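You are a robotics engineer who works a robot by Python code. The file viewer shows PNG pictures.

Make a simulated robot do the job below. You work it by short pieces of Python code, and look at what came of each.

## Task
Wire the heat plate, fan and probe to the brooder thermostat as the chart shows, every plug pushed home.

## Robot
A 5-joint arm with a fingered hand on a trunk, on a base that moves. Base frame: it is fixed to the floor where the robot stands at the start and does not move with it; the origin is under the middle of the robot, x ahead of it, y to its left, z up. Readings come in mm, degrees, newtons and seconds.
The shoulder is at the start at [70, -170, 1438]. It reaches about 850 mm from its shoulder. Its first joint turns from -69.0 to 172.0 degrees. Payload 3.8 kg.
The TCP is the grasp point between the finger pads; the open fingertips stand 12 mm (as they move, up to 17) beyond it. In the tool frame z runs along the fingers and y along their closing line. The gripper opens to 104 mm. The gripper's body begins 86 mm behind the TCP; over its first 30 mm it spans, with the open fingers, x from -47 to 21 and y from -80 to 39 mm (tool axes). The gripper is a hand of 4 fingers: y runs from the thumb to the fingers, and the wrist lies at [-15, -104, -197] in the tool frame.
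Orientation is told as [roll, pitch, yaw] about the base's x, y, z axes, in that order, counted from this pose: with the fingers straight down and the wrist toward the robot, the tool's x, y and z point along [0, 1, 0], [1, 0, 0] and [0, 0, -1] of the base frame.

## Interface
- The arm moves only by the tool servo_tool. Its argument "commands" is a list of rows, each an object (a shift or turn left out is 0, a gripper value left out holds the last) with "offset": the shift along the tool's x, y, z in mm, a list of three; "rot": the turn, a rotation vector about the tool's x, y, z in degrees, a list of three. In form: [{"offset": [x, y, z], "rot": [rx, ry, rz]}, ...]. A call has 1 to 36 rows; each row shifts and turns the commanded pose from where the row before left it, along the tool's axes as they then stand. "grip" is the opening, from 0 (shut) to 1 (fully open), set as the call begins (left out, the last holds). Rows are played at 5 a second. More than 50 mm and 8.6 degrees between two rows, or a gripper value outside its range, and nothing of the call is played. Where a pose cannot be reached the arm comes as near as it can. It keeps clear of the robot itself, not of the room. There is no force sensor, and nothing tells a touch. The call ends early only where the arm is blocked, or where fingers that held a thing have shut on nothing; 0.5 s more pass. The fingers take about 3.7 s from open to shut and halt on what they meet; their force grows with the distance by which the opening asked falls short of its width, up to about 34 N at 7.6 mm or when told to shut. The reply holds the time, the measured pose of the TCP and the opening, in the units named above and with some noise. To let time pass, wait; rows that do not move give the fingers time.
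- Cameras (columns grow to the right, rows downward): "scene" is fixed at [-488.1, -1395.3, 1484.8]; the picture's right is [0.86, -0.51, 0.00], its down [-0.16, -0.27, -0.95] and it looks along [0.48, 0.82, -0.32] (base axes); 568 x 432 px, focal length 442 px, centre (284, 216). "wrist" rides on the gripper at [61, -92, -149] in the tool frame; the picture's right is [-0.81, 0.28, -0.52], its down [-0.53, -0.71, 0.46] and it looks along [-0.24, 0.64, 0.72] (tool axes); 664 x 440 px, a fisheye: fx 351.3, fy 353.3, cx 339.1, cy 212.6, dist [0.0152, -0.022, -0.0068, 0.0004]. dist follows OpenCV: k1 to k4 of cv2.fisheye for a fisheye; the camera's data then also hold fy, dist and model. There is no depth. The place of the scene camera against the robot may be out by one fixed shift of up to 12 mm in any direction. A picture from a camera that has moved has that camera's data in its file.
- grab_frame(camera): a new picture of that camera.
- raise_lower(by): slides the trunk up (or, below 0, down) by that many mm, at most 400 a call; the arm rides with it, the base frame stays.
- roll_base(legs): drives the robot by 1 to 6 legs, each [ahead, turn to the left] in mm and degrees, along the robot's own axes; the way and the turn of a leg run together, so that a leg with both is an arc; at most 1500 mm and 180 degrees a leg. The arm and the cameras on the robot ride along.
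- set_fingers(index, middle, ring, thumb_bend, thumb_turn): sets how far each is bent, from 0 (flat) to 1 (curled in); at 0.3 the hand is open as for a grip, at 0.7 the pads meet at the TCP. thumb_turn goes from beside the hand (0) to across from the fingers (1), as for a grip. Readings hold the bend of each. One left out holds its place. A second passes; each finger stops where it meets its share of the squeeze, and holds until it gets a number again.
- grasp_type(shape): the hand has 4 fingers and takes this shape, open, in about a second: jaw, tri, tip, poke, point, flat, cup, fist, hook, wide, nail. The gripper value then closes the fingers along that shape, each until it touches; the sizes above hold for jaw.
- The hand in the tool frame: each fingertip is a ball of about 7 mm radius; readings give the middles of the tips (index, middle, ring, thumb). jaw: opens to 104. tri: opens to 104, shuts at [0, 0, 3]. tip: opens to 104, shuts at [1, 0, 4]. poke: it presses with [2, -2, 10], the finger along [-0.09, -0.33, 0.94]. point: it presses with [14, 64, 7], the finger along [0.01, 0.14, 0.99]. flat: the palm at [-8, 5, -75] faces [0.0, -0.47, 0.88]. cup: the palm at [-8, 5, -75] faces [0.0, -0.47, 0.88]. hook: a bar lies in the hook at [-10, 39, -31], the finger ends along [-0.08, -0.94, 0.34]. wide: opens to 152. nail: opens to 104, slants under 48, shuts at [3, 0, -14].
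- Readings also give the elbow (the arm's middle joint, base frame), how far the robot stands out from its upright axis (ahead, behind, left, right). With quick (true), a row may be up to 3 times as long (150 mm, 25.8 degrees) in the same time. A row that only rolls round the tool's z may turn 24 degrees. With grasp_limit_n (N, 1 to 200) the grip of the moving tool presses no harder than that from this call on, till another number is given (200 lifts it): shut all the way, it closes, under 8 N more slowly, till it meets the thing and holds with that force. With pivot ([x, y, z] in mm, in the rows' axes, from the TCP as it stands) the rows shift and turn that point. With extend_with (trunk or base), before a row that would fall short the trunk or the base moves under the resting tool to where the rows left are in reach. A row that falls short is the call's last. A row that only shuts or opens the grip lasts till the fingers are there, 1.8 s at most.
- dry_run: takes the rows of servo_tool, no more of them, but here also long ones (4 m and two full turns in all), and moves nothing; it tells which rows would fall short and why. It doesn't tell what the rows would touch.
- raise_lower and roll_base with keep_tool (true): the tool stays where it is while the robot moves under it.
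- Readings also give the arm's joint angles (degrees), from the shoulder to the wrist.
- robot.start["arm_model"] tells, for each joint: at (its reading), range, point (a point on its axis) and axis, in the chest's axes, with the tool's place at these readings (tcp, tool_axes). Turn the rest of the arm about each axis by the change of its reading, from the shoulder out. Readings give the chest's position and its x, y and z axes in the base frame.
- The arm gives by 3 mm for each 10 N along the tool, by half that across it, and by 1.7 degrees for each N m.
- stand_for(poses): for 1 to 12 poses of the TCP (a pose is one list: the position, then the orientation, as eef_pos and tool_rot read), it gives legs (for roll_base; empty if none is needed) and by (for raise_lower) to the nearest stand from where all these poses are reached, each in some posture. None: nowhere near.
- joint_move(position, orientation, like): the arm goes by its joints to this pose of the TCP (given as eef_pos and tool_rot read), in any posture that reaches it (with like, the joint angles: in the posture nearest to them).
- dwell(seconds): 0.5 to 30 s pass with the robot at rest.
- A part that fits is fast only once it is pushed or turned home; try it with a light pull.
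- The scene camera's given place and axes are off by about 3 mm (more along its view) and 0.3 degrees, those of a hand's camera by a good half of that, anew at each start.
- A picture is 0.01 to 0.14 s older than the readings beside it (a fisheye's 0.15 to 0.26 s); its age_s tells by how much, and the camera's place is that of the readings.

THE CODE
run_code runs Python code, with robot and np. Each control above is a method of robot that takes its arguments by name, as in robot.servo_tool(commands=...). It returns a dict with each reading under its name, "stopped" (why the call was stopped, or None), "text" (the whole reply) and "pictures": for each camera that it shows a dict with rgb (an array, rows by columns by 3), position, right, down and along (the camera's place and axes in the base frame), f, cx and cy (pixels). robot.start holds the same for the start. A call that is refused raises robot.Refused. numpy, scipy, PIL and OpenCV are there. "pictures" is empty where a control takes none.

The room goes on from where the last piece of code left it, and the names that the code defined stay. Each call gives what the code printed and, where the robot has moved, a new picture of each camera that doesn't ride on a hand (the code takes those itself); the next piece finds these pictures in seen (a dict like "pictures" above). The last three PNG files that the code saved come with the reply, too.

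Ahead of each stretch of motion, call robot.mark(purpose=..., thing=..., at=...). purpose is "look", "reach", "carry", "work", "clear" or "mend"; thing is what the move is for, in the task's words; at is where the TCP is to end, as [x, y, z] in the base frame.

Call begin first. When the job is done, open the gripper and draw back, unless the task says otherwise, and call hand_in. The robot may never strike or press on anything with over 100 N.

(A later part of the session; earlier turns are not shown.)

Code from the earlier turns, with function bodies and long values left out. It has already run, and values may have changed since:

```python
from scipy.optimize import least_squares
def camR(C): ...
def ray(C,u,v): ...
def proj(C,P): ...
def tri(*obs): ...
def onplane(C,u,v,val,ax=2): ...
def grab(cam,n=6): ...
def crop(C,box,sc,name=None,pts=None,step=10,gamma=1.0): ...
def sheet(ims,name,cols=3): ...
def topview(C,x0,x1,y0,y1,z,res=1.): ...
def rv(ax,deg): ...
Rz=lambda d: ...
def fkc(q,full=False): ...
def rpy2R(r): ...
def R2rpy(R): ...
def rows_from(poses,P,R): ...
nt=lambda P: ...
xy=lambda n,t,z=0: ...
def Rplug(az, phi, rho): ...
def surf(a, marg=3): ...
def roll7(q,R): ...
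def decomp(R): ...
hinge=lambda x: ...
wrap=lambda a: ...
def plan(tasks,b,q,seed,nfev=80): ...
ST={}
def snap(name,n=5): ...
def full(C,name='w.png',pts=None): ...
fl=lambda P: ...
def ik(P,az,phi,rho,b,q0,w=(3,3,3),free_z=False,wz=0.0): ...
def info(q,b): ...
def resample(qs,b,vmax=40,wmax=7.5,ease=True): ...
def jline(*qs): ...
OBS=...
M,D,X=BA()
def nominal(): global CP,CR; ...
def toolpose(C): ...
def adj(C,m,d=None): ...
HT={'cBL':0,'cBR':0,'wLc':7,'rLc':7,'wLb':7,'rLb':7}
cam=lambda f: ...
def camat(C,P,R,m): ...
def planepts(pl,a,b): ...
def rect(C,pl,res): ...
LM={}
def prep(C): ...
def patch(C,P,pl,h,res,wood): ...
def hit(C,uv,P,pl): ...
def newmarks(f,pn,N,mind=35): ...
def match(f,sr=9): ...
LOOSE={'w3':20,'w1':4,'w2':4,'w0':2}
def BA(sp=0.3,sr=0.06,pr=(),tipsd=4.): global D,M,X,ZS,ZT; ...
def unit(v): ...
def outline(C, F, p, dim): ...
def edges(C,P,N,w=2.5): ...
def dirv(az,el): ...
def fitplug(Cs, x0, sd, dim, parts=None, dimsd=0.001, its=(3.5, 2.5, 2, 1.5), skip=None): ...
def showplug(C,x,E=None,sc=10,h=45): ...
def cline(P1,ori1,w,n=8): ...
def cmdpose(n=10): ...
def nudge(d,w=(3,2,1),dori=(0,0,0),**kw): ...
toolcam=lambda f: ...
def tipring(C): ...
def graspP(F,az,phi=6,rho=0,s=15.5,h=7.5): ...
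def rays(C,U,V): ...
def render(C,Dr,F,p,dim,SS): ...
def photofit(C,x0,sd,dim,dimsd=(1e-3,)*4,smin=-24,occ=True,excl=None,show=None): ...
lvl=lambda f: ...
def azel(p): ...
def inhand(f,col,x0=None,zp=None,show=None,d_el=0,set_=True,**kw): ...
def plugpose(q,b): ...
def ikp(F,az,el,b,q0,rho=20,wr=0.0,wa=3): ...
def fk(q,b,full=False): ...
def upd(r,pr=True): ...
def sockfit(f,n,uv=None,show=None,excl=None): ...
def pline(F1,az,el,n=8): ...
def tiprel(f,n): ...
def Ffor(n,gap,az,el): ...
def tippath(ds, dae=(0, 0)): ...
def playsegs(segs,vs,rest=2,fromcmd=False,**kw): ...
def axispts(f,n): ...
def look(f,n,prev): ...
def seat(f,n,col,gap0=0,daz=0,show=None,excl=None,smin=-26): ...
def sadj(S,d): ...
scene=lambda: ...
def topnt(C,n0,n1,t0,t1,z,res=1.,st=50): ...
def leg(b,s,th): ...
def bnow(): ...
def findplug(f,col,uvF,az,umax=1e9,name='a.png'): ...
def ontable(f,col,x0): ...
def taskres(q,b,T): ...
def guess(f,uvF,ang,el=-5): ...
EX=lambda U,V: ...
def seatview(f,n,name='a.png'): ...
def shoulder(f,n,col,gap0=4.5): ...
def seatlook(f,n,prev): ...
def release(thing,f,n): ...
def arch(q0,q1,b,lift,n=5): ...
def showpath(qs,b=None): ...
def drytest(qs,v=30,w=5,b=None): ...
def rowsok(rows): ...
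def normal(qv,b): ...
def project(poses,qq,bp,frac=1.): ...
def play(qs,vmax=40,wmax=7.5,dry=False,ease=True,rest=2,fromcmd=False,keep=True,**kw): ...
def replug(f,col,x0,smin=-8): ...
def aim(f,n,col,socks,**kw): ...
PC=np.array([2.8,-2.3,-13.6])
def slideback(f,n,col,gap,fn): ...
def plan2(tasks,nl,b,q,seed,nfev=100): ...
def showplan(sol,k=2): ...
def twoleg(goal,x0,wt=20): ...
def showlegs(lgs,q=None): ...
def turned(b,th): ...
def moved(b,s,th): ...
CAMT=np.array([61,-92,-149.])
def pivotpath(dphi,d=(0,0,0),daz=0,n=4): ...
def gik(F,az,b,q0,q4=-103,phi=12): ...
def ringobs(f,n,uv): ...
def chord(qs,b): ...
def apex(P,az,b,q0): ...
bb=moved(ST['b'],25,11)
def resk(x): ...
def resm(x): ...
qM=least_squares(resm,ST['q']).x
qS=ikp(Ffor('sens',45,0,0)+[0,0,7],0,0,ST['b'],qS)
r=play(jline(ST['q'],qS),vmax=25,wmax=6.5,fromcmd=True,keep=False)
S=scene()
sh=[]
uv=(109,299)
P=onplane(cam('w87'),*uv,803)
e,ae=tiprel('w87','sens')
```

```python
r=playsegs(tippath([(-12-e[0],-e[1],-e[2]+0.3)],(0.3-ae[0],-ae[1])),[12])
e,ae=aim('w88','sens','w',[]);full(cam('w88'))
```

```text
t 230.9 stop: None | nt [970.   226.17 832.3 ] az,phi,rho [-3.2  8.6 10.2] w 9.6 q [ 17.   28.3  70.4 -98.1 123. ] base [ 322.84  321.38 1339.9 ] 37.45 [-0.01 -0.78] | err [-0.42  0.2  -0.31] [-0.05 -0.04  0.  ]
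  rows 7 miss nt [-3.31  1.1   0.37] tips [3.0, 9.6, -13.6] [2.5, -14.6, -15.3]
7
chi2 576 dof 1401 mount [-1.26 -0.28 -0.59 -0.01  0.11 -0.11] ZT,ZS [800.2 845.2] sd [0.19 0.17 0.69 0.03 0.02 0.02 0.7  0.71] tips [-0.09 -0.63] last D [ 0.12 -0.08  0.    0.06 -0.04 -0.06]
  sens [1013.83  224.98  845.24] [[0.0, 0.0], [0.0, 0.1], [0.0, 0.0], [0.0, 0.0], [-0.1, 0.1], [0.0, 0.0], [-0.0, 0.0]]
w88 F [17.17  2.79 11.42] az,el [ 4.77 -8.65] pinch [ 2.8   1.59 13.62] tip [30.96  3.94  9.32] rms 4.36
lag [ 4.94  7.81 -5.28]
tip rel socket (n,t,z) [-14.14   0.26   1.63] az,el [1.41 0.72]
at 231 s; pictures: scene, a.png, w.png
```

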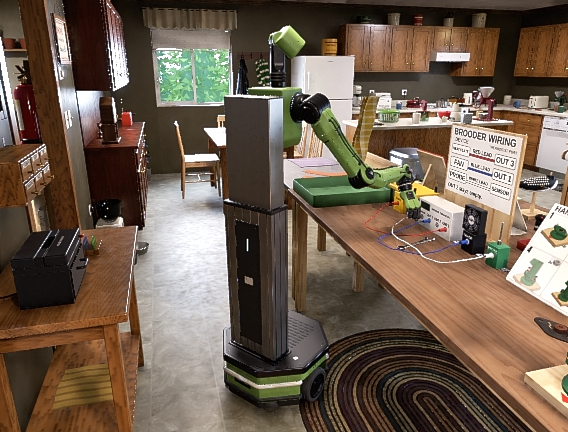

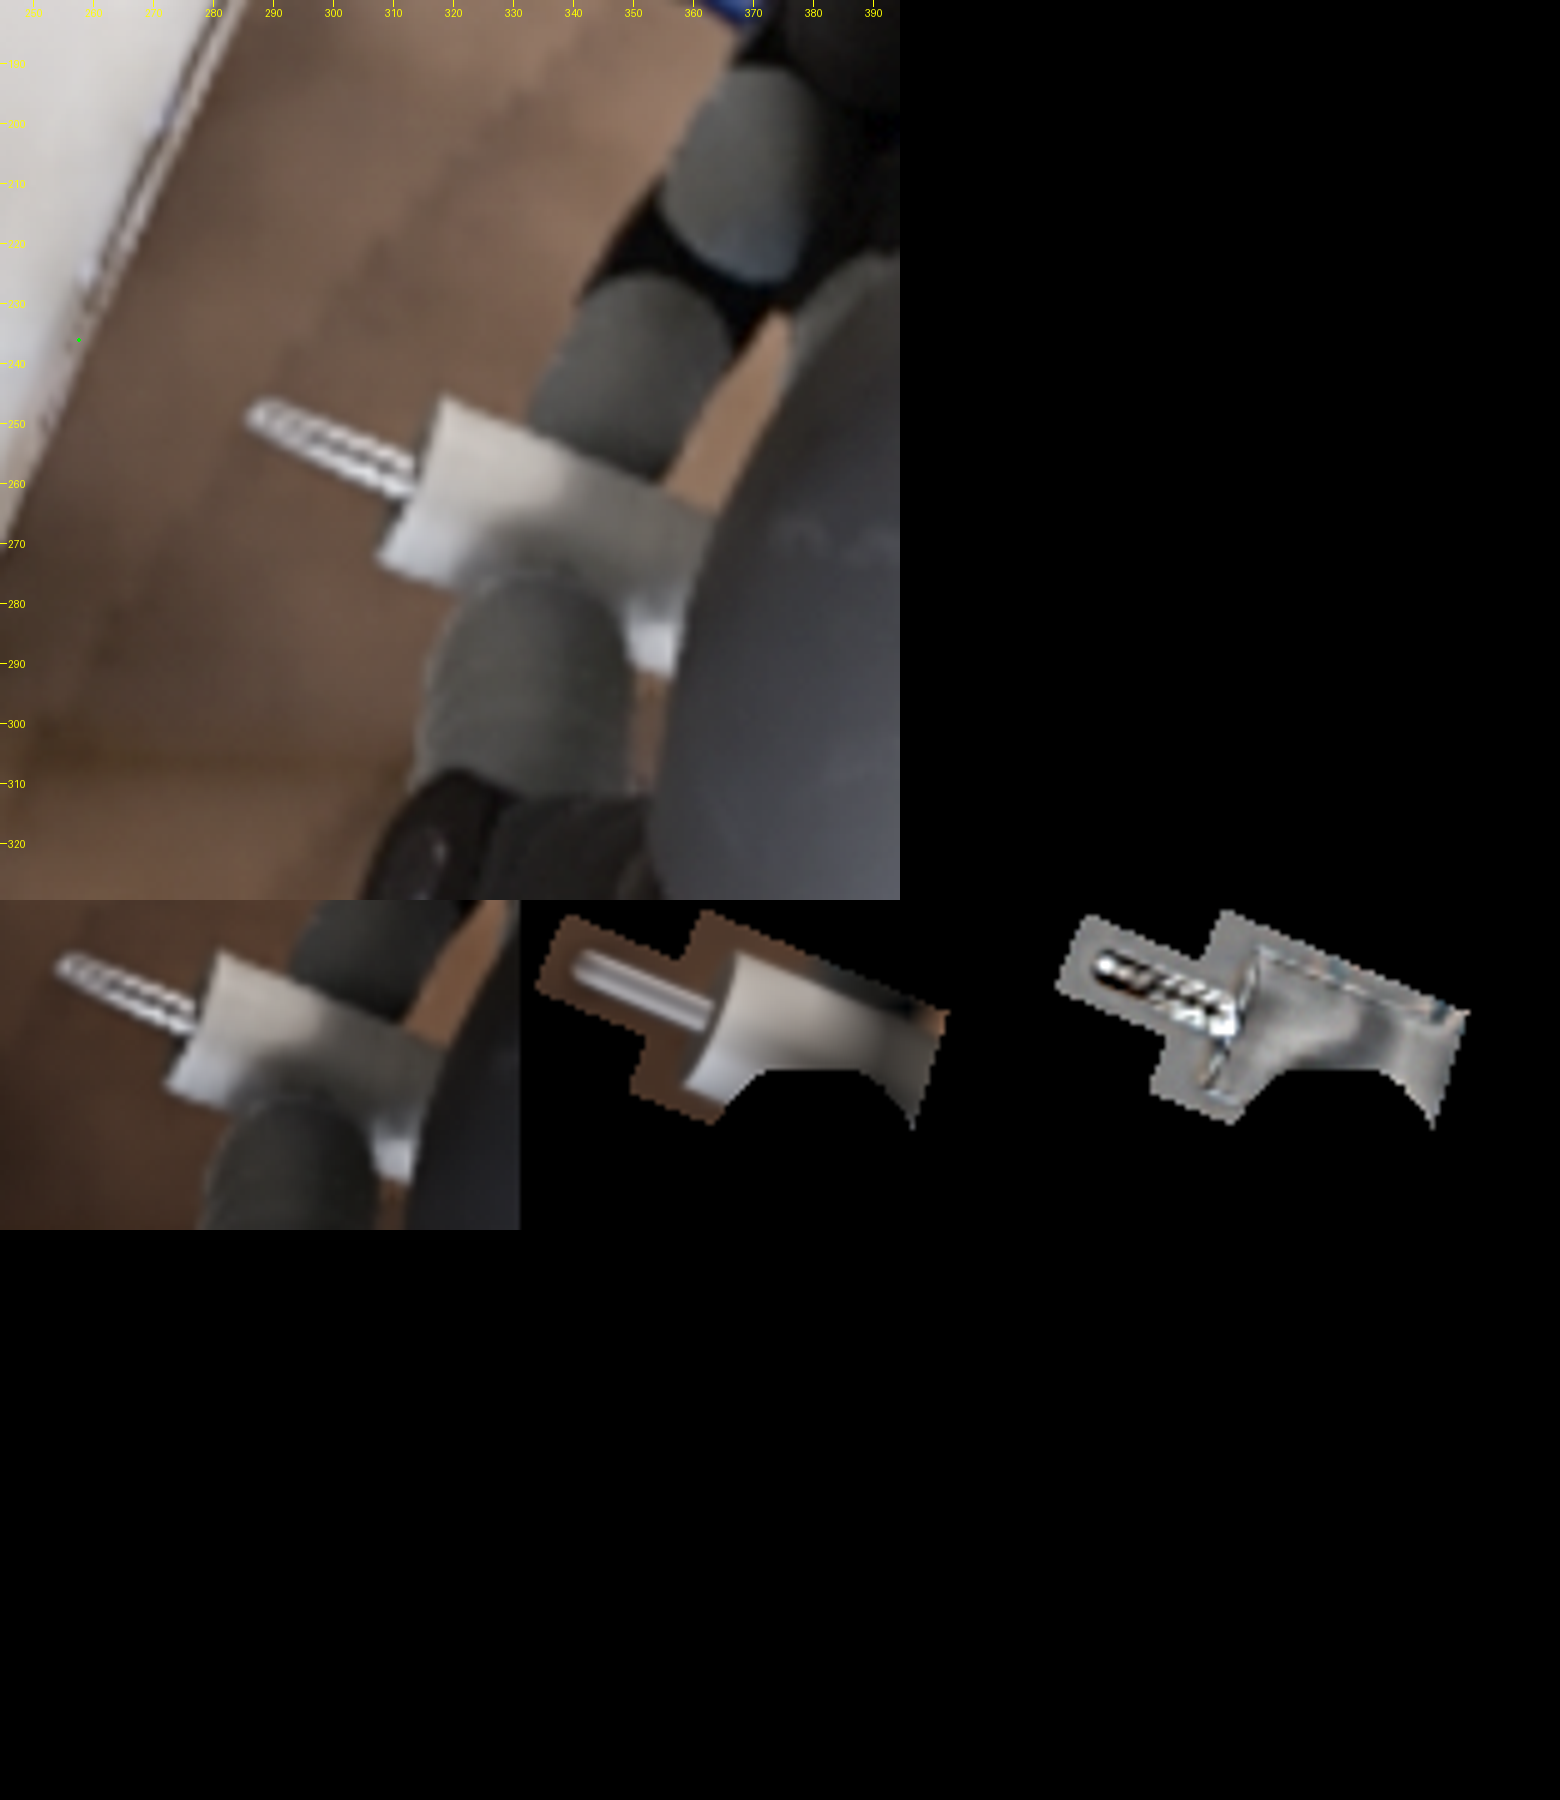

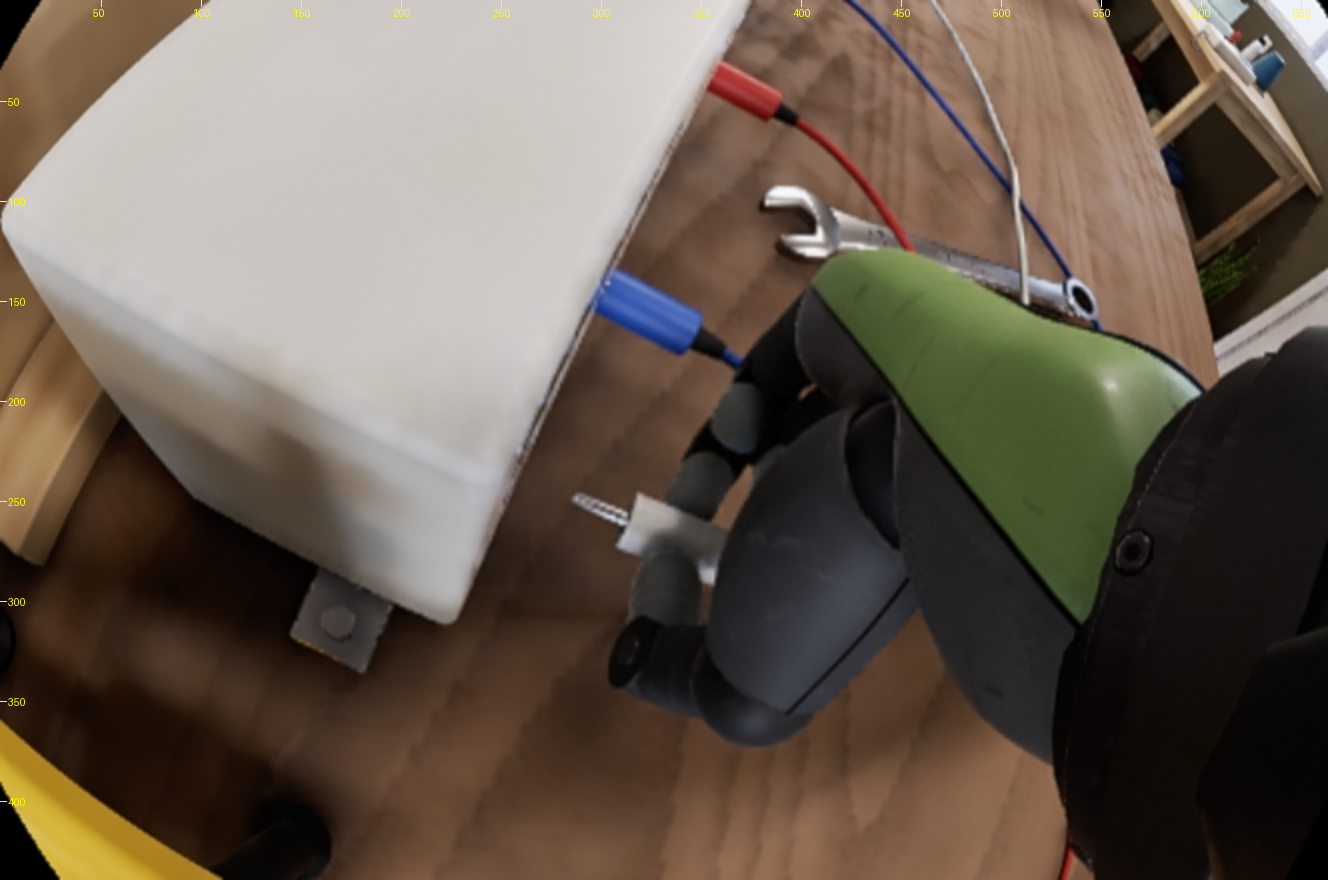

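```python
newmarks('w88','tab',14,20)
robot.mark(purpose='work',thing='white plug into SENSOR',at=fl(ST['P']+xy(24,0,-2)))
r=playsegs(tippath([(9,-0.15,-1.7),(18,-0.1,-1.9),(27.5,0.5,-1.2)],(-1,-0.6)),[4,2,2.2])
look('w89','sens','w88');full(cam('w89'))
```

```text
t 234.0 stop: None | nt [995.06 226.29 832.  ] az,phi,rho [-4.3  7.6 11.3] w 8.5 q [ 22.9  28.3  60.9 -94.6 121.2] base [ 322.16  321.19 1339.9 ] 37.44 [-0.03 -0.81] | err [ 0.88 -0.53  0.83] [ 0.08 -0.07  0.15]
  rows 15 miss nt [-2.3  -1.2   0.57] tips [3.0, 9.6, -13.6] [1.2, -14.1, -15.3]
5
chi2 579 dof 1411 mount [-1.25 -0.26 -0.7  -0.02  0.11 -0.1 ] ZT,ZS [800.29 845.28] sd [0.19 0.17 0.67 0.03 0.02 0.02 0.68 0.69] tips [-0.19 -0.57] last D [-0.19  0.09  0.01  0.01  0.   -0.06]
  sens [1013.83  224.95  845.32] [[0.0, 0.0], [0.0, 0.1], [0.0, 0.0], [0.0, 0.0], [-0.1, 0.1], [0.0, 0.0], [-0.0, 0.0]]
tip rel socket (n,t,z) [10.46  0.27  0.42] az,el [ 0.42 -0.12]
lag [ 7.94  7.92 -5.22]
at 234 s; pictures: scene, a.png, w.png
```

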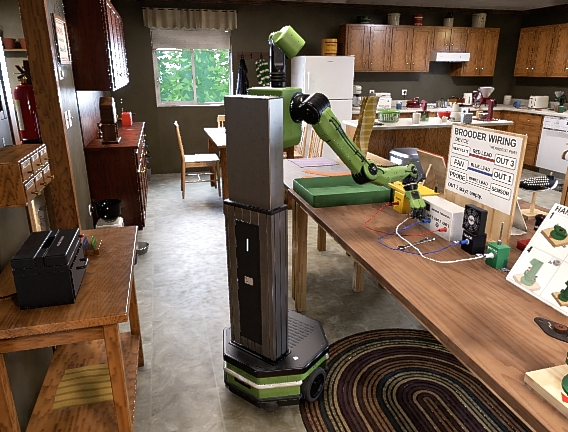

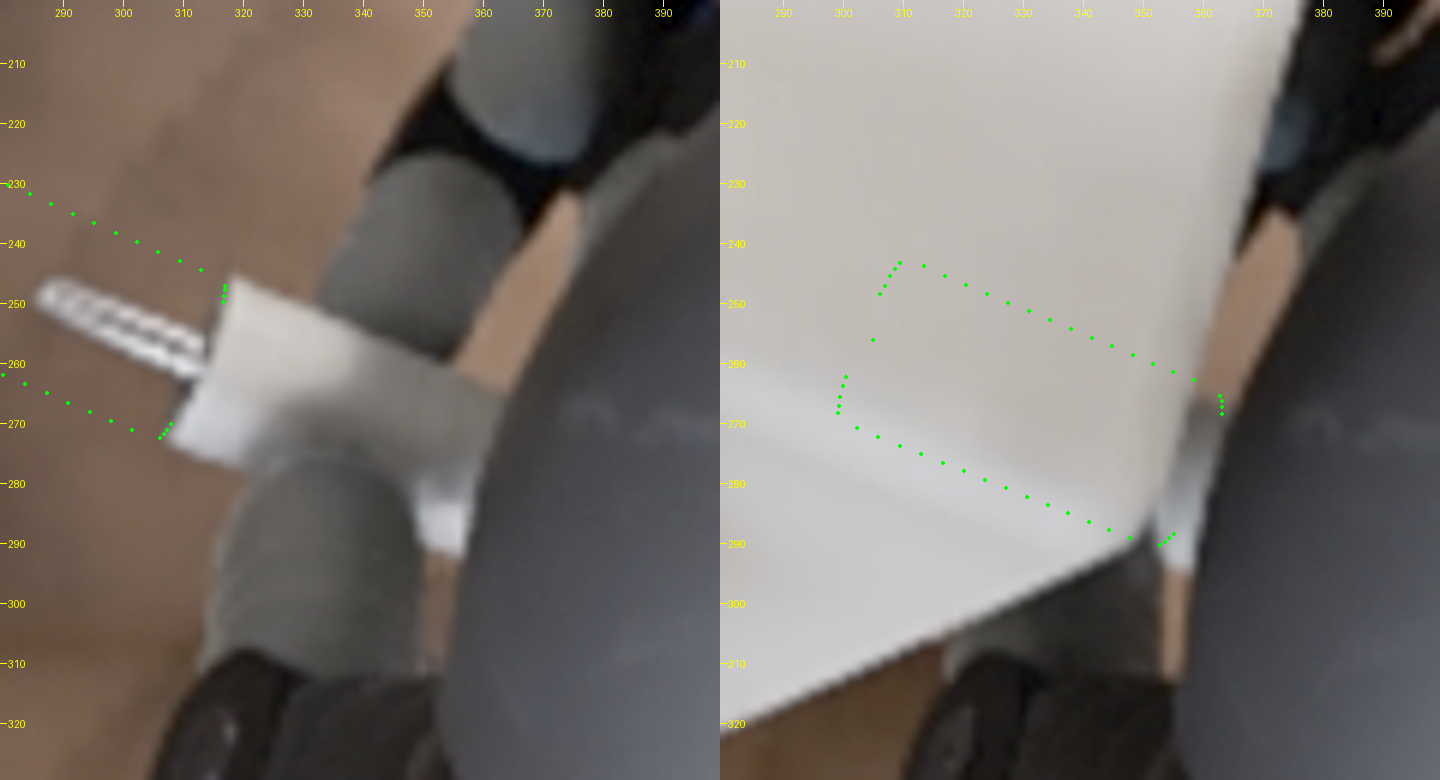

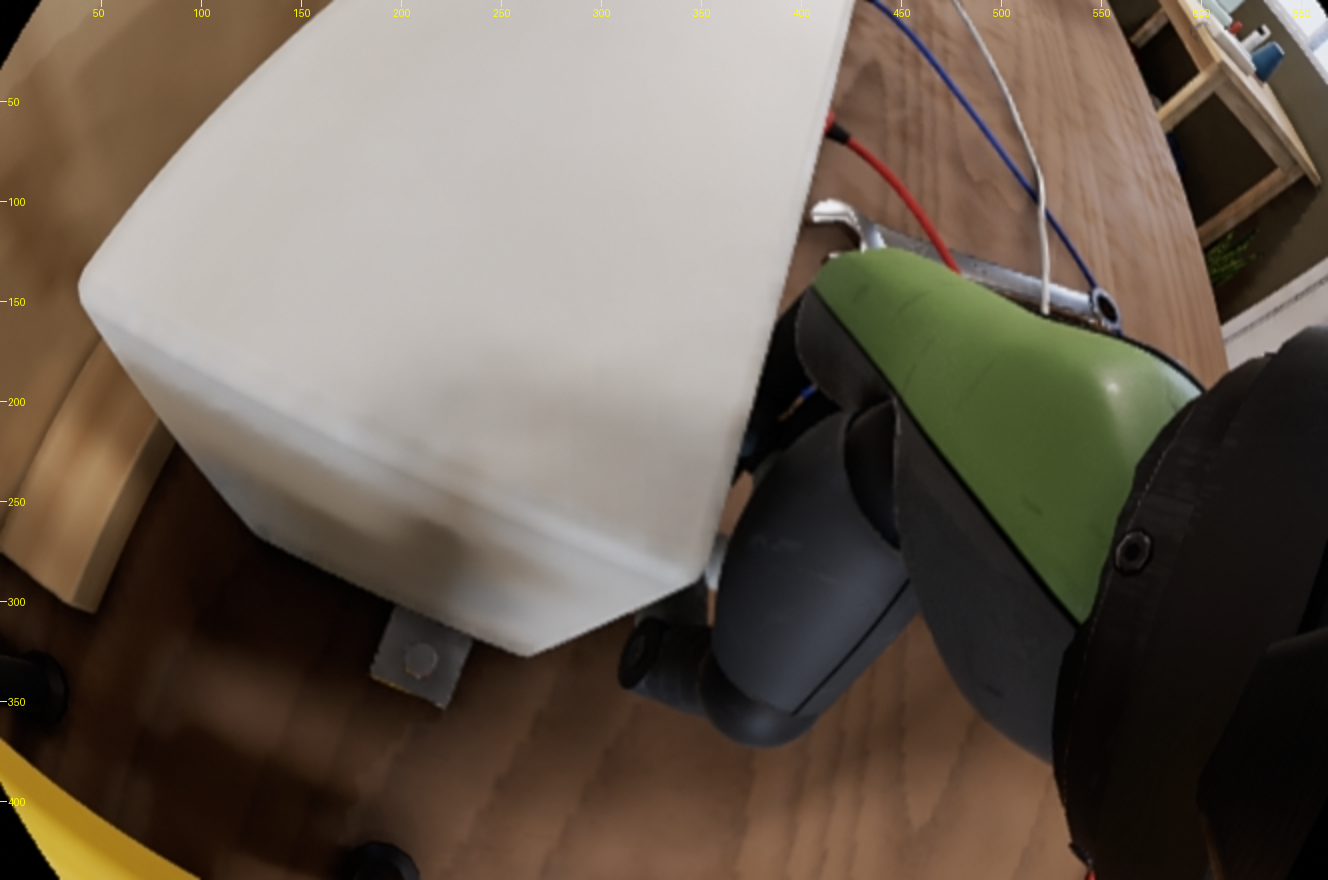

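```python
qs=pivotpath(5.2,(-0.5,0,-0.2));P,R=fk(qs[-1],ST['b']);print('cam',nt(P+R@CAMT),info(qs[-1],ST['b']))
robot.mark(purpose='look',thing='white plug in SENSOR',at=fl(P))
r=playsegs([qs],[0.9])
look('w90','sens','w88')
```

```text
cam [1026.65  279.69 1006.74] q [ 19.07  28.57  66.17 -92.45 125.96] nt [995.84 226.52 831.78] ori [-4.46 12.76 12.51] elbow [ 683.  179. 1072.]
t 234.8 stop: None | nt [995.89 227.03 830.9 ] az,phi,rho [-4.  12.9 12.6] w 8.0 q [ 19.2  28.6  65.9 -92.  125.7] base [ 323.66  321.4  1340.5 ] 37.45 [-0.03 -0.8 ] | err [-1.99  0.39 -0.44] [-0.   -0.    0.12]
  rows 3 miss nt [ 0.05  0.52 -0.88] tips [3.0, 9.6, -13.6] [2.4, -14.1, -15.5]
8
chi2 591 dof 1427 mount [-1.19 -0.21 -0.47 -0.02  0.11 -0.11] ZT,ZS [800.03 845.03] sd [0.18 0.17 0.64 0.03 0.02 0.02 0.65 0.66] tips [ 0.07 -0.6 ] last D [-0.13 -0.46  0.61 -0.02  0.03 -0.02]
  sens [1013.88  225.03  845.07] [[0.0, 0.0], [0.0, 0.1], [0.0, 0.0], [0.0, 0.0], [-0.1, 0.1], [0.0, 0.0], [-0.0, 0.0]]
tip rel socket (n,t,z) [11.1  -0.35  3.14] az,el [-0.39  5.12]
lag [ 6.49  8.07 -5.37]
at 235 s; pictures: scene, a.png
```

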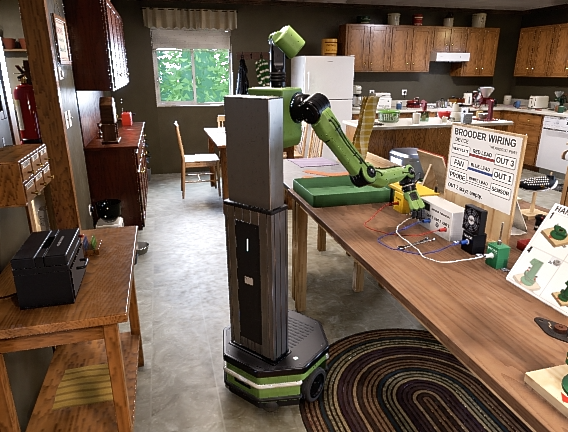

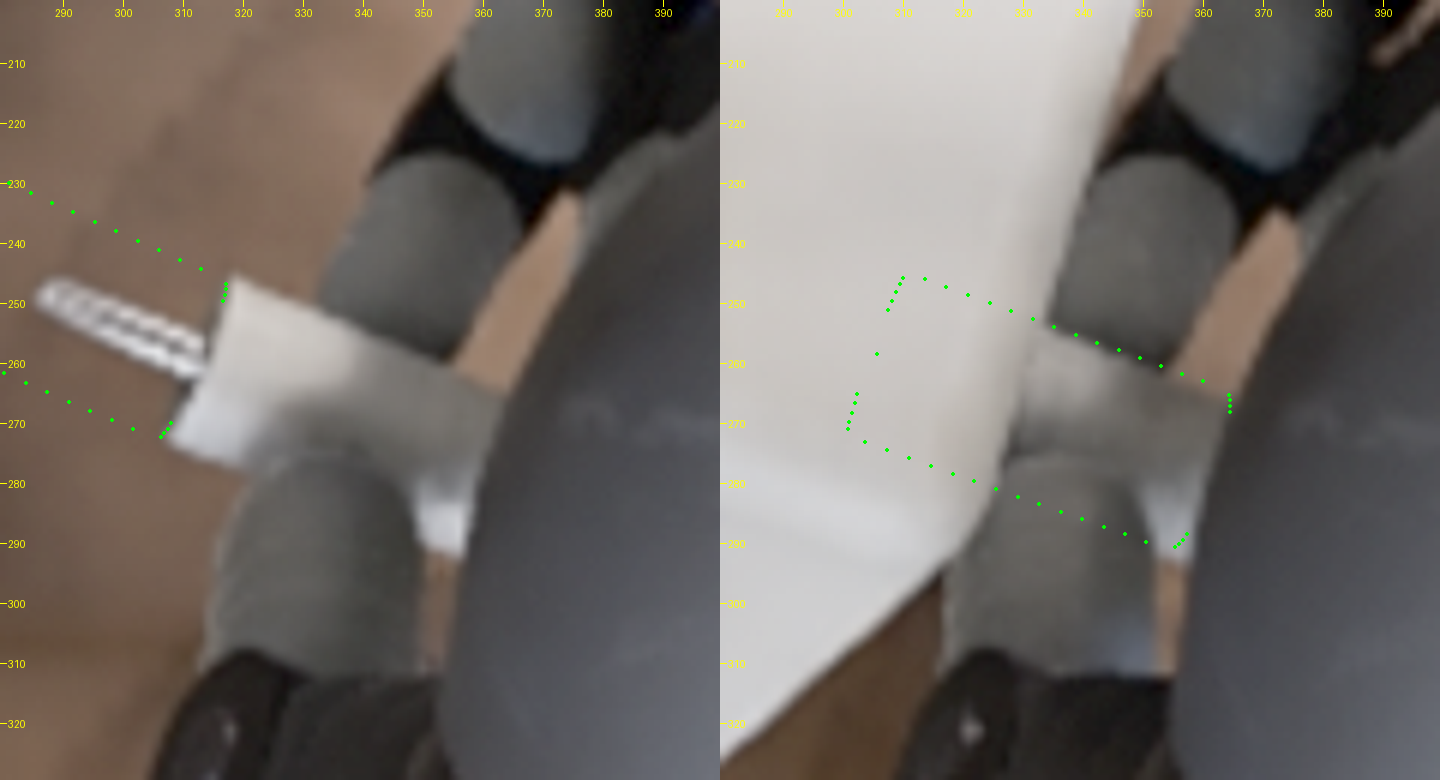

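```python
C=dict(cam('w90'));g=grab('wrist',16);C['rgb']=np.clip((g['rgb'].astype(float)-15)*1.7,0,255).astype(np.uint8)
ring=lambda s:np.array([X['sens']+xy(-s,7*np.cos(a),7*np.sin(a)) for a in np.linspace(0,6.28,30)])
sheet([crop(C,(310,240,360,290),14,gamma=.6,pts=p_) for p_ in (None,proj(C,np.vstack([ring(14.3),ring(6.5)])))],'a.png')
S=scene();u=proj(S,X['sens']);crop(S,(u[0]-30,u[1]-25,u[0]+20,u[1]+25),16,'s.png',gamma=.7)
```

```text
at 235 s; pictures: a.png, s.png
```

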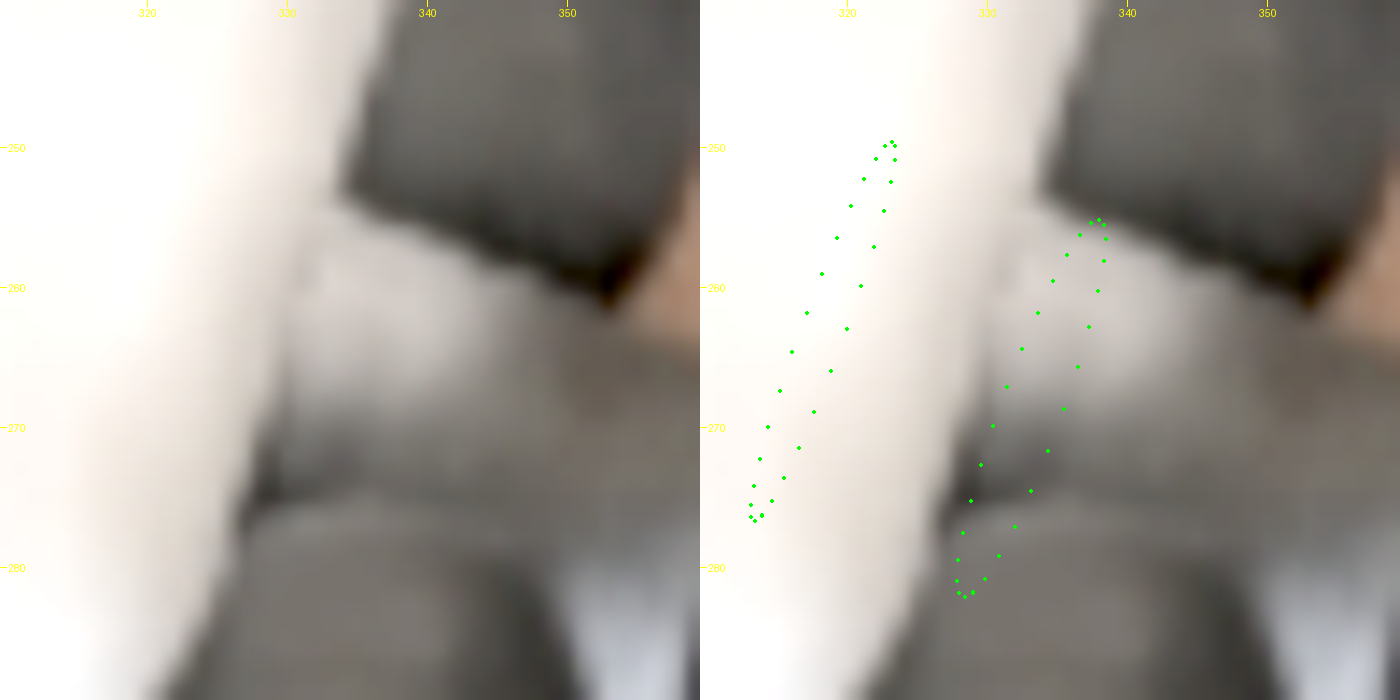

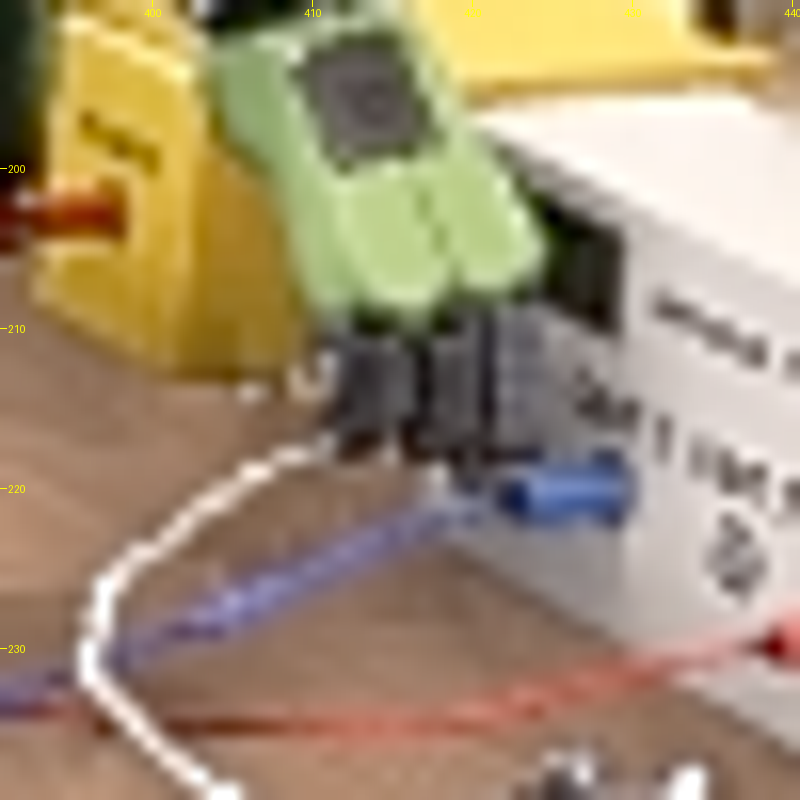

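```python
robot.mark(purpose='work',thing='white plug into SENSOR',at=fl(ST['P']+xy(-21,0,0)))
C=cam('w90');pr_=nt(C['Pt']+C['Rt']@PC-X['sens']);print(pr_)
d=np.array([-39.4,-0.2,0.2])-pr_+[-1.7,-0.2,0];print(d)
r=playsegs(tippath([(-2,0.3,d[2]*.5)]),[4],rest=2,grip=0.205)
r=playsegs(tippath([(d[0]*.6,0,d[2]*.4),(d[0]+2,d[1]-0.3,d[2]*.5)]),[9,9])
snap('w91');LOOSE['w91']=2;print(match('w91'));BA();seatview('w91','sens');print('pinch rel',nt(cam('w91')['Pt']+cam('w91')['Rt']@PC-X['sens']));Pc,Rc=cmdpose();print('lag',nt(Pc-cam('w91')['Pt']));full(cam('w91'))
```

```text
[-17.31   0.53   0.73]
[-23.79  -0.93  -0.53]
t 235.8 stop: None | nt [997.91 226.86 831.9 ] az,phi,rho [-4.  12.9 12.7] w 21.1 q [ 19.2  28.6  66.2 -92.2 125.8] base [ 324.2   321.34 1340.5 ] 37.45 [-0.01 -0.78] | err [-0.88 -1.03 -0.49] [0.06 0.07 0.16]
  rows 3 miss nt [ 4.02 -0.46  1.26] tips [3.7, 18.3, -13.9] [1.4, -19.2, -15.4]
t 236.9 stop: None | nt [976.34 226.87 831.6 ] az,phi,rho [-4.2 12.9 11.9] w 21.9 q [ 15.2  28.4  72.4 -95.3 127.4] base [ 324.22  321.24 1340.5 ] 37.45 [-0.01 -0.78] | err [-0.89 -0.53 -0.35] [-0.02 -0.01 -0.08]
  rows 5 miss nt [ 0.22  1.44 -0.02] tips [3.7, 18.3, -13.9] [1.4, -19.2, -15.4]
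9
chi2 594 dof 1445 mount [-1.18 -0.21 -0.45 -0.02  0.11 -0.11] ZT,ZS [800.02 845.02] sd [0.18 0.17 0.63 0.03 0.02 0.02 0.64 0.66] tips [ 0.1  -0.59] last D [-0.22 -0.35 -0.44 -0.   -0.02 -0.01]
pinch rel [-38.21   0.98   0.62]
lag [ 3.66  6.73 -5.93]
at 237 s; pictures: scene, a.png, w.png
```

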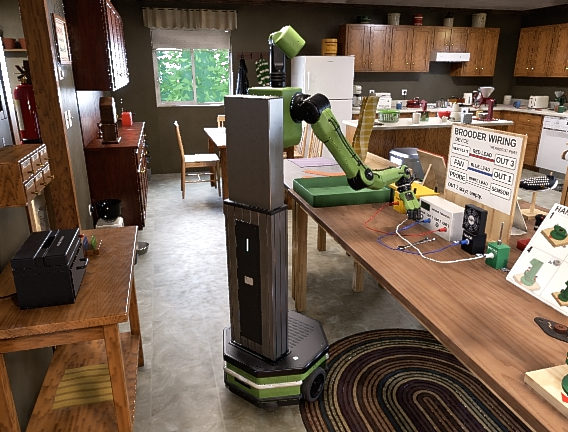

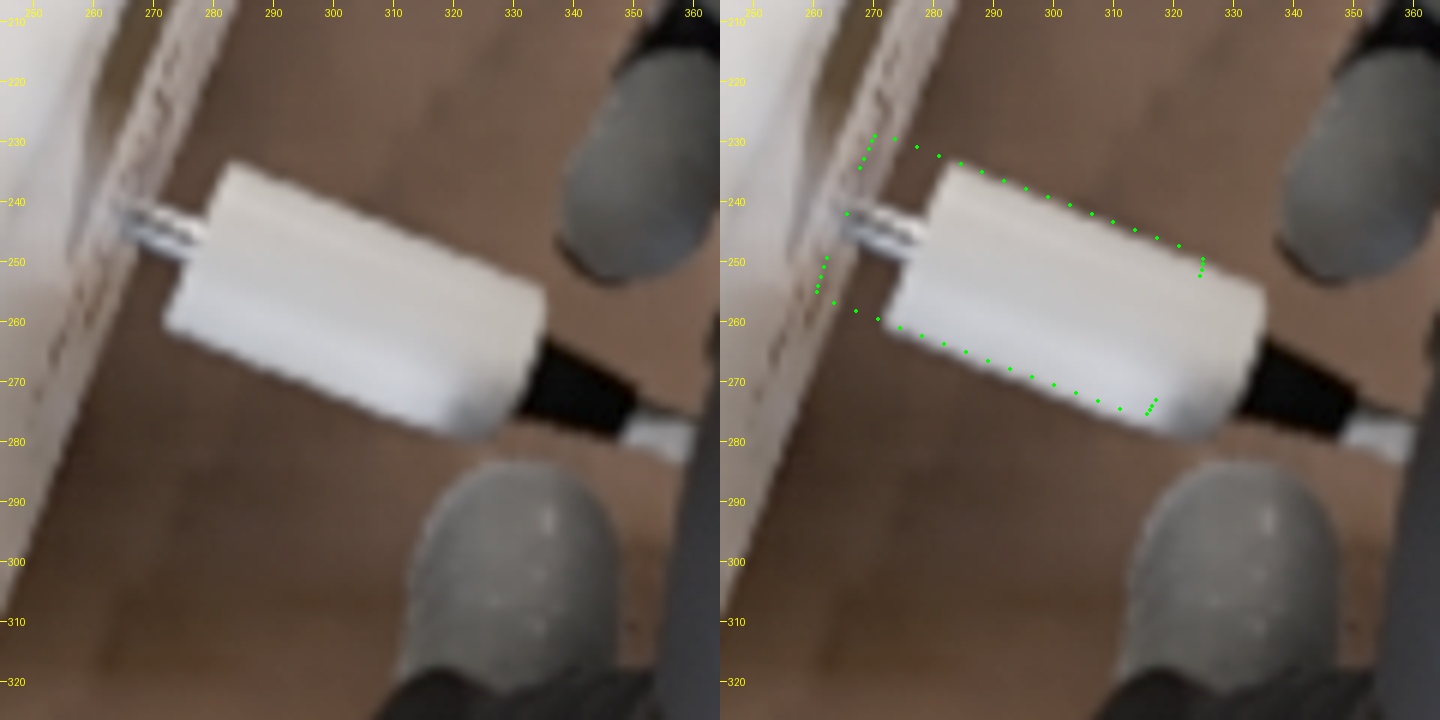

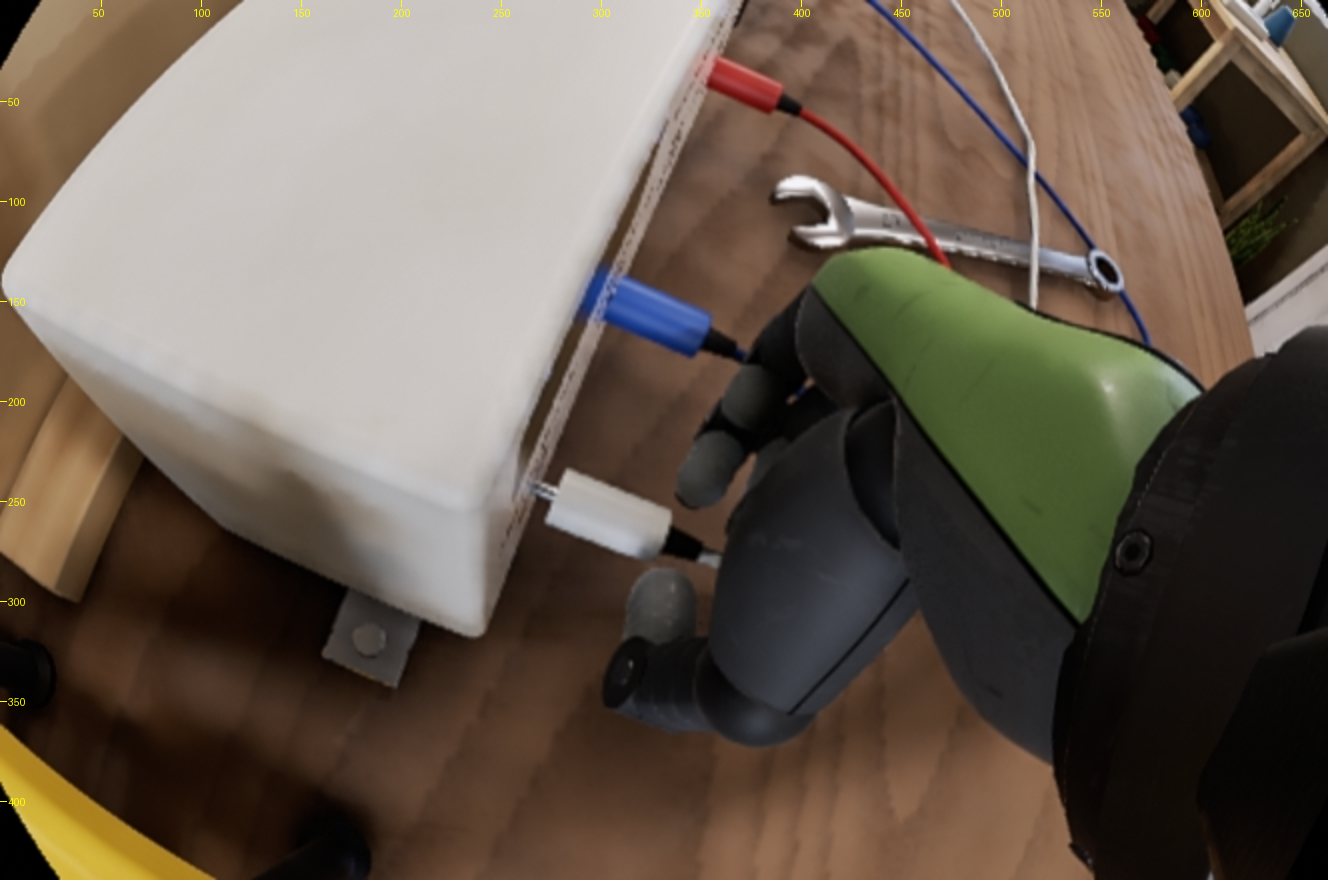

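```python
robot.mark(purpose='work',thing='white plug into SENSOR',at=fl(ST['P']+xy(5,-1,0)))
r=playsegs(tippath([(-1.8,-0.7,-0.2)]),[5],rest=7,grip=0,grasp_limit_n=13)
lag=seatlook('w92','sens','w91')
```

```text
t 239.0 stop: None | nt [974.32 225.9  831.5 ] az,phi,rho [-4.2 13.  11.8] w 1.4 q [ 14.7  28.4  73.  -95.5 127.7] base [ 323.94  321.16 1340.5 ] 37.44 [-0.02 -0.79] | err [-0.31 -0.85  0.05] [-0.05 -0.03 -0.01]
  rows 8 miss nt [-0.22 -0.24  0.1 ] tips [5.0, 5.4, -13.8] [1.6, -12.1, -15.9]
9
chi2 599 dof 1463 mount [-1.2  -0.22 -0.68 -0.02  0.12 -0.1 ] ZT,ZS [800.26 845.26] sd [0.18 0.16 0.61 0.03 0.02 0.02 0.62 0.64] tips [-0.15 -0.51] last D [-0.15  0.29 -0.13  0.02  0.   -0.01]
lag [ 3.99  7.61 -6.12] pinch rel [-40.46   0.03   0.18]
at 239 s; pictures: scene, a.png
```

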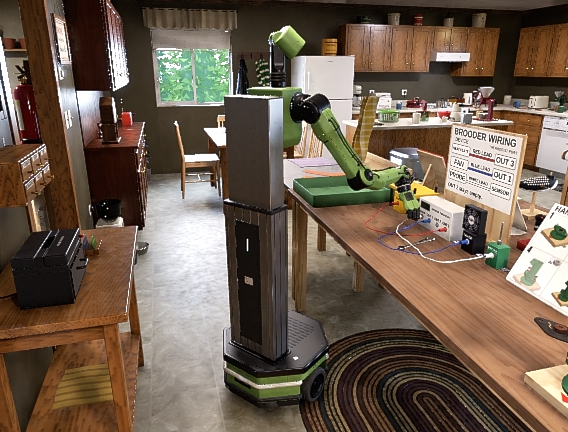

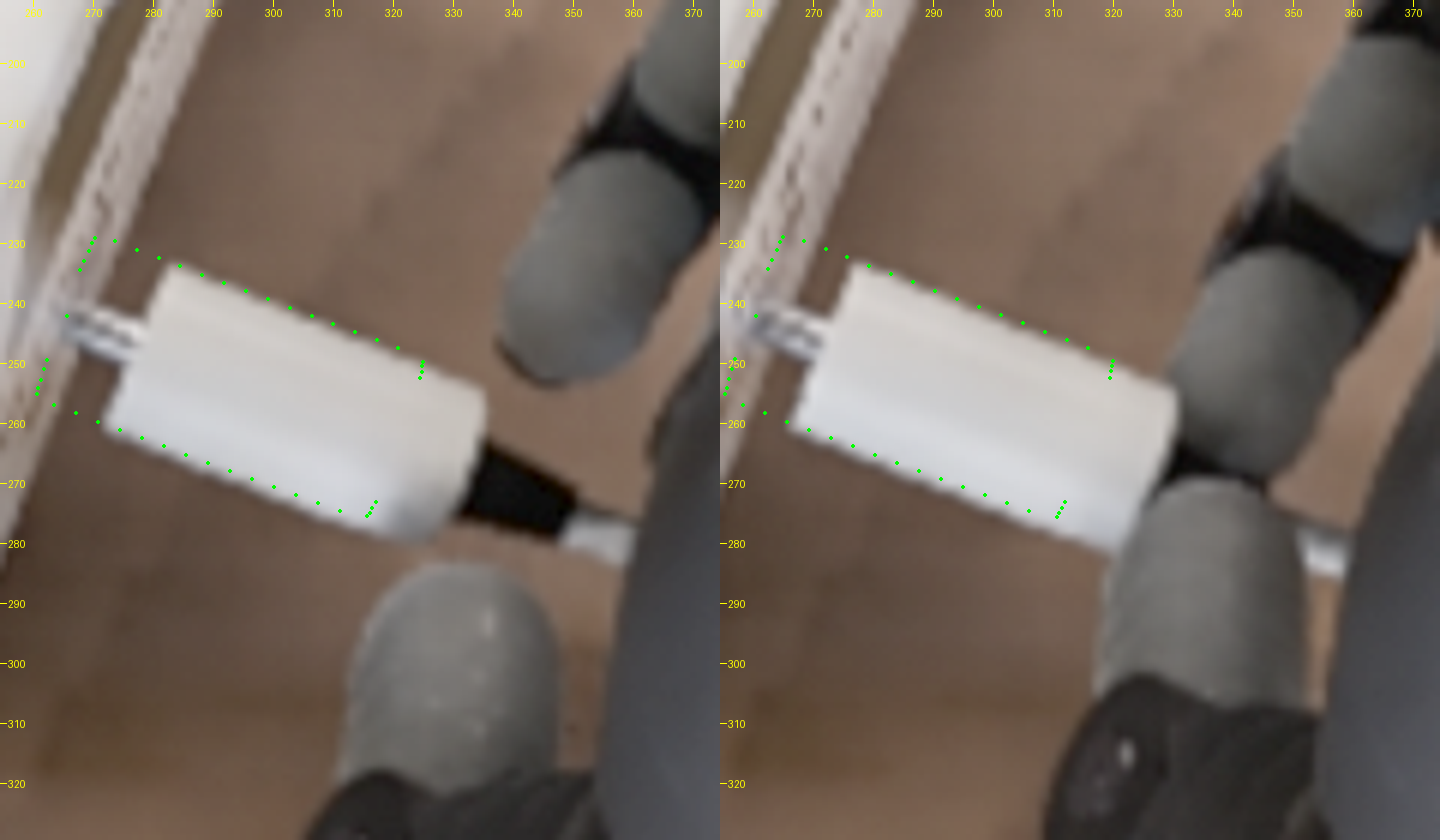

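```python
r=playsegs(tippath([(17.5,2.4,3.6)]),[2.5])
lag=seatlook('w93','sens','w92')
```

```text
t 241.1 stop: None | nt [980.87 226.24 833.2 ] az,phi,rho [-4.6 12.5 12.1] w 0.1 q [ 17.   28.3  69.5 -94.6 126.8] base [ 318.37  319.53 1341.  ] 37.42 [-0.1  -0.94] | err [ 1.82 -0.12  0.2 ] [ 0.02 -0.07  0.07]
  rows 10 miss nt [-10.96  -2.21  -1.91] tips [3.8, 5.1, -12.4] [1.5, -10.3, -14.9]
9
chi2 608 dof 1481 mount [-1.19 -0.2  -0.76 -0.03  0.12 -0.1 ] ZT,ZS [800.34 845.34] sd [0.18 0.16 0.59 0.03 0.02 0.02 0.61 0.62] tips [-0.21 -0.43] last D [-0.56 -0.11 -0.24  0.   -0.    0.01]
lag [14.85  9.32 -3.74] pinch rel [-33.59   0.57   1.45]
at 241 s; pictures: scene, a.png
```

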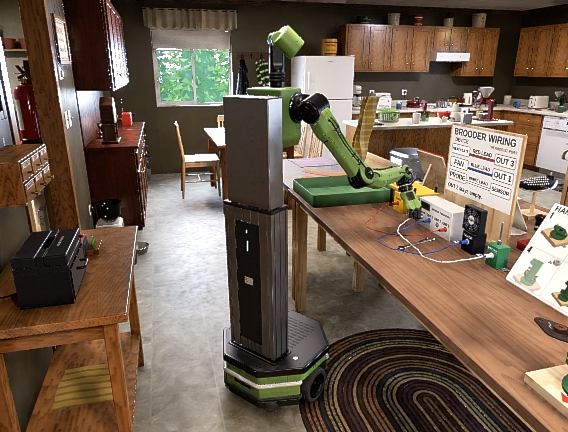

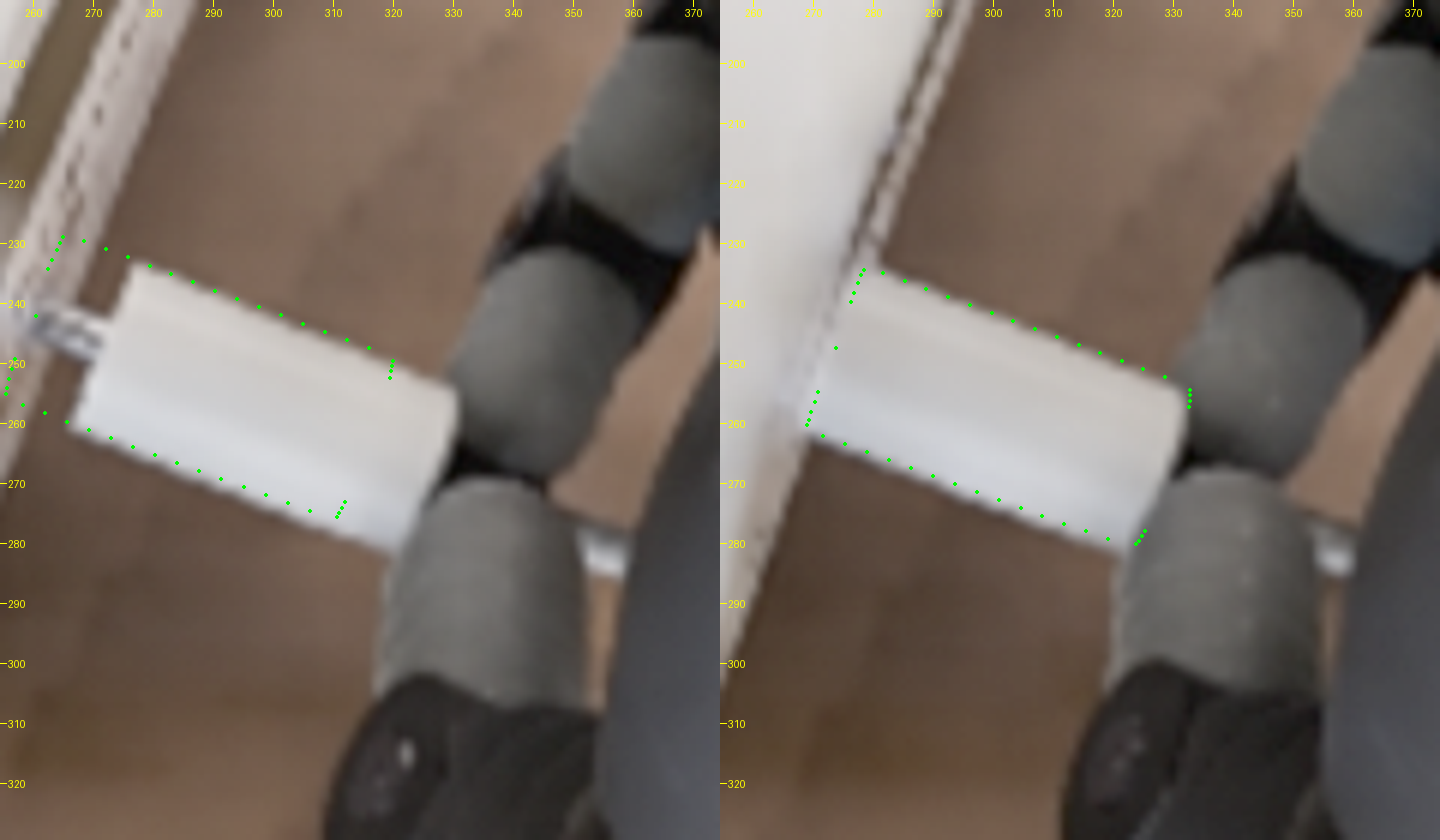

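```python
robot.mark(purpose='work',thing='light pull on the white plug in SENSOR',at=fl(ST['P']+xy(-3,0,-1)))
r=playsegs(tippath([(-14.8,-3.3,-3.5)]),[4])
lag=seatlook('w94','sens','w93')
```

```text
t 242.6 stop: None | nt [979.22 225.07 832.  ] az,phi,rho [-4.4 12.9 11.8] w 0.1 q [ 15.5  28.6  71.8 -95.1 127.4] base [ 323.66  321.4  1341.2 ] 37.47 [ 0.   -0.77] | err [ 0.5  -0.72 -0.74] [ 0.03  0.01 -0.06]
  rows 6 miss nt [13.15  2.27  2.31] tips [3.8, 3.8, -12.7] [2.8, -10.7, -15.0]
9
chi2 613 dof 1499 mount [-1.2  -0.22 -0.58 -0.02  0.11 -0.11] ZT,ZS [800.16 845.16] sd [0.18 0.16 0.58 0.03 0.02 0.02 0.59 0.61] tips [-0.05 -0.55] last D [ 0.61 -0.11  0.04  0.   -0.01  0.04]
lag [ 1.17  7.3  -6.5 ] pinch rel [-35.02  -0.72   0.78]
at 243 s; pictures: scene, a.png
```

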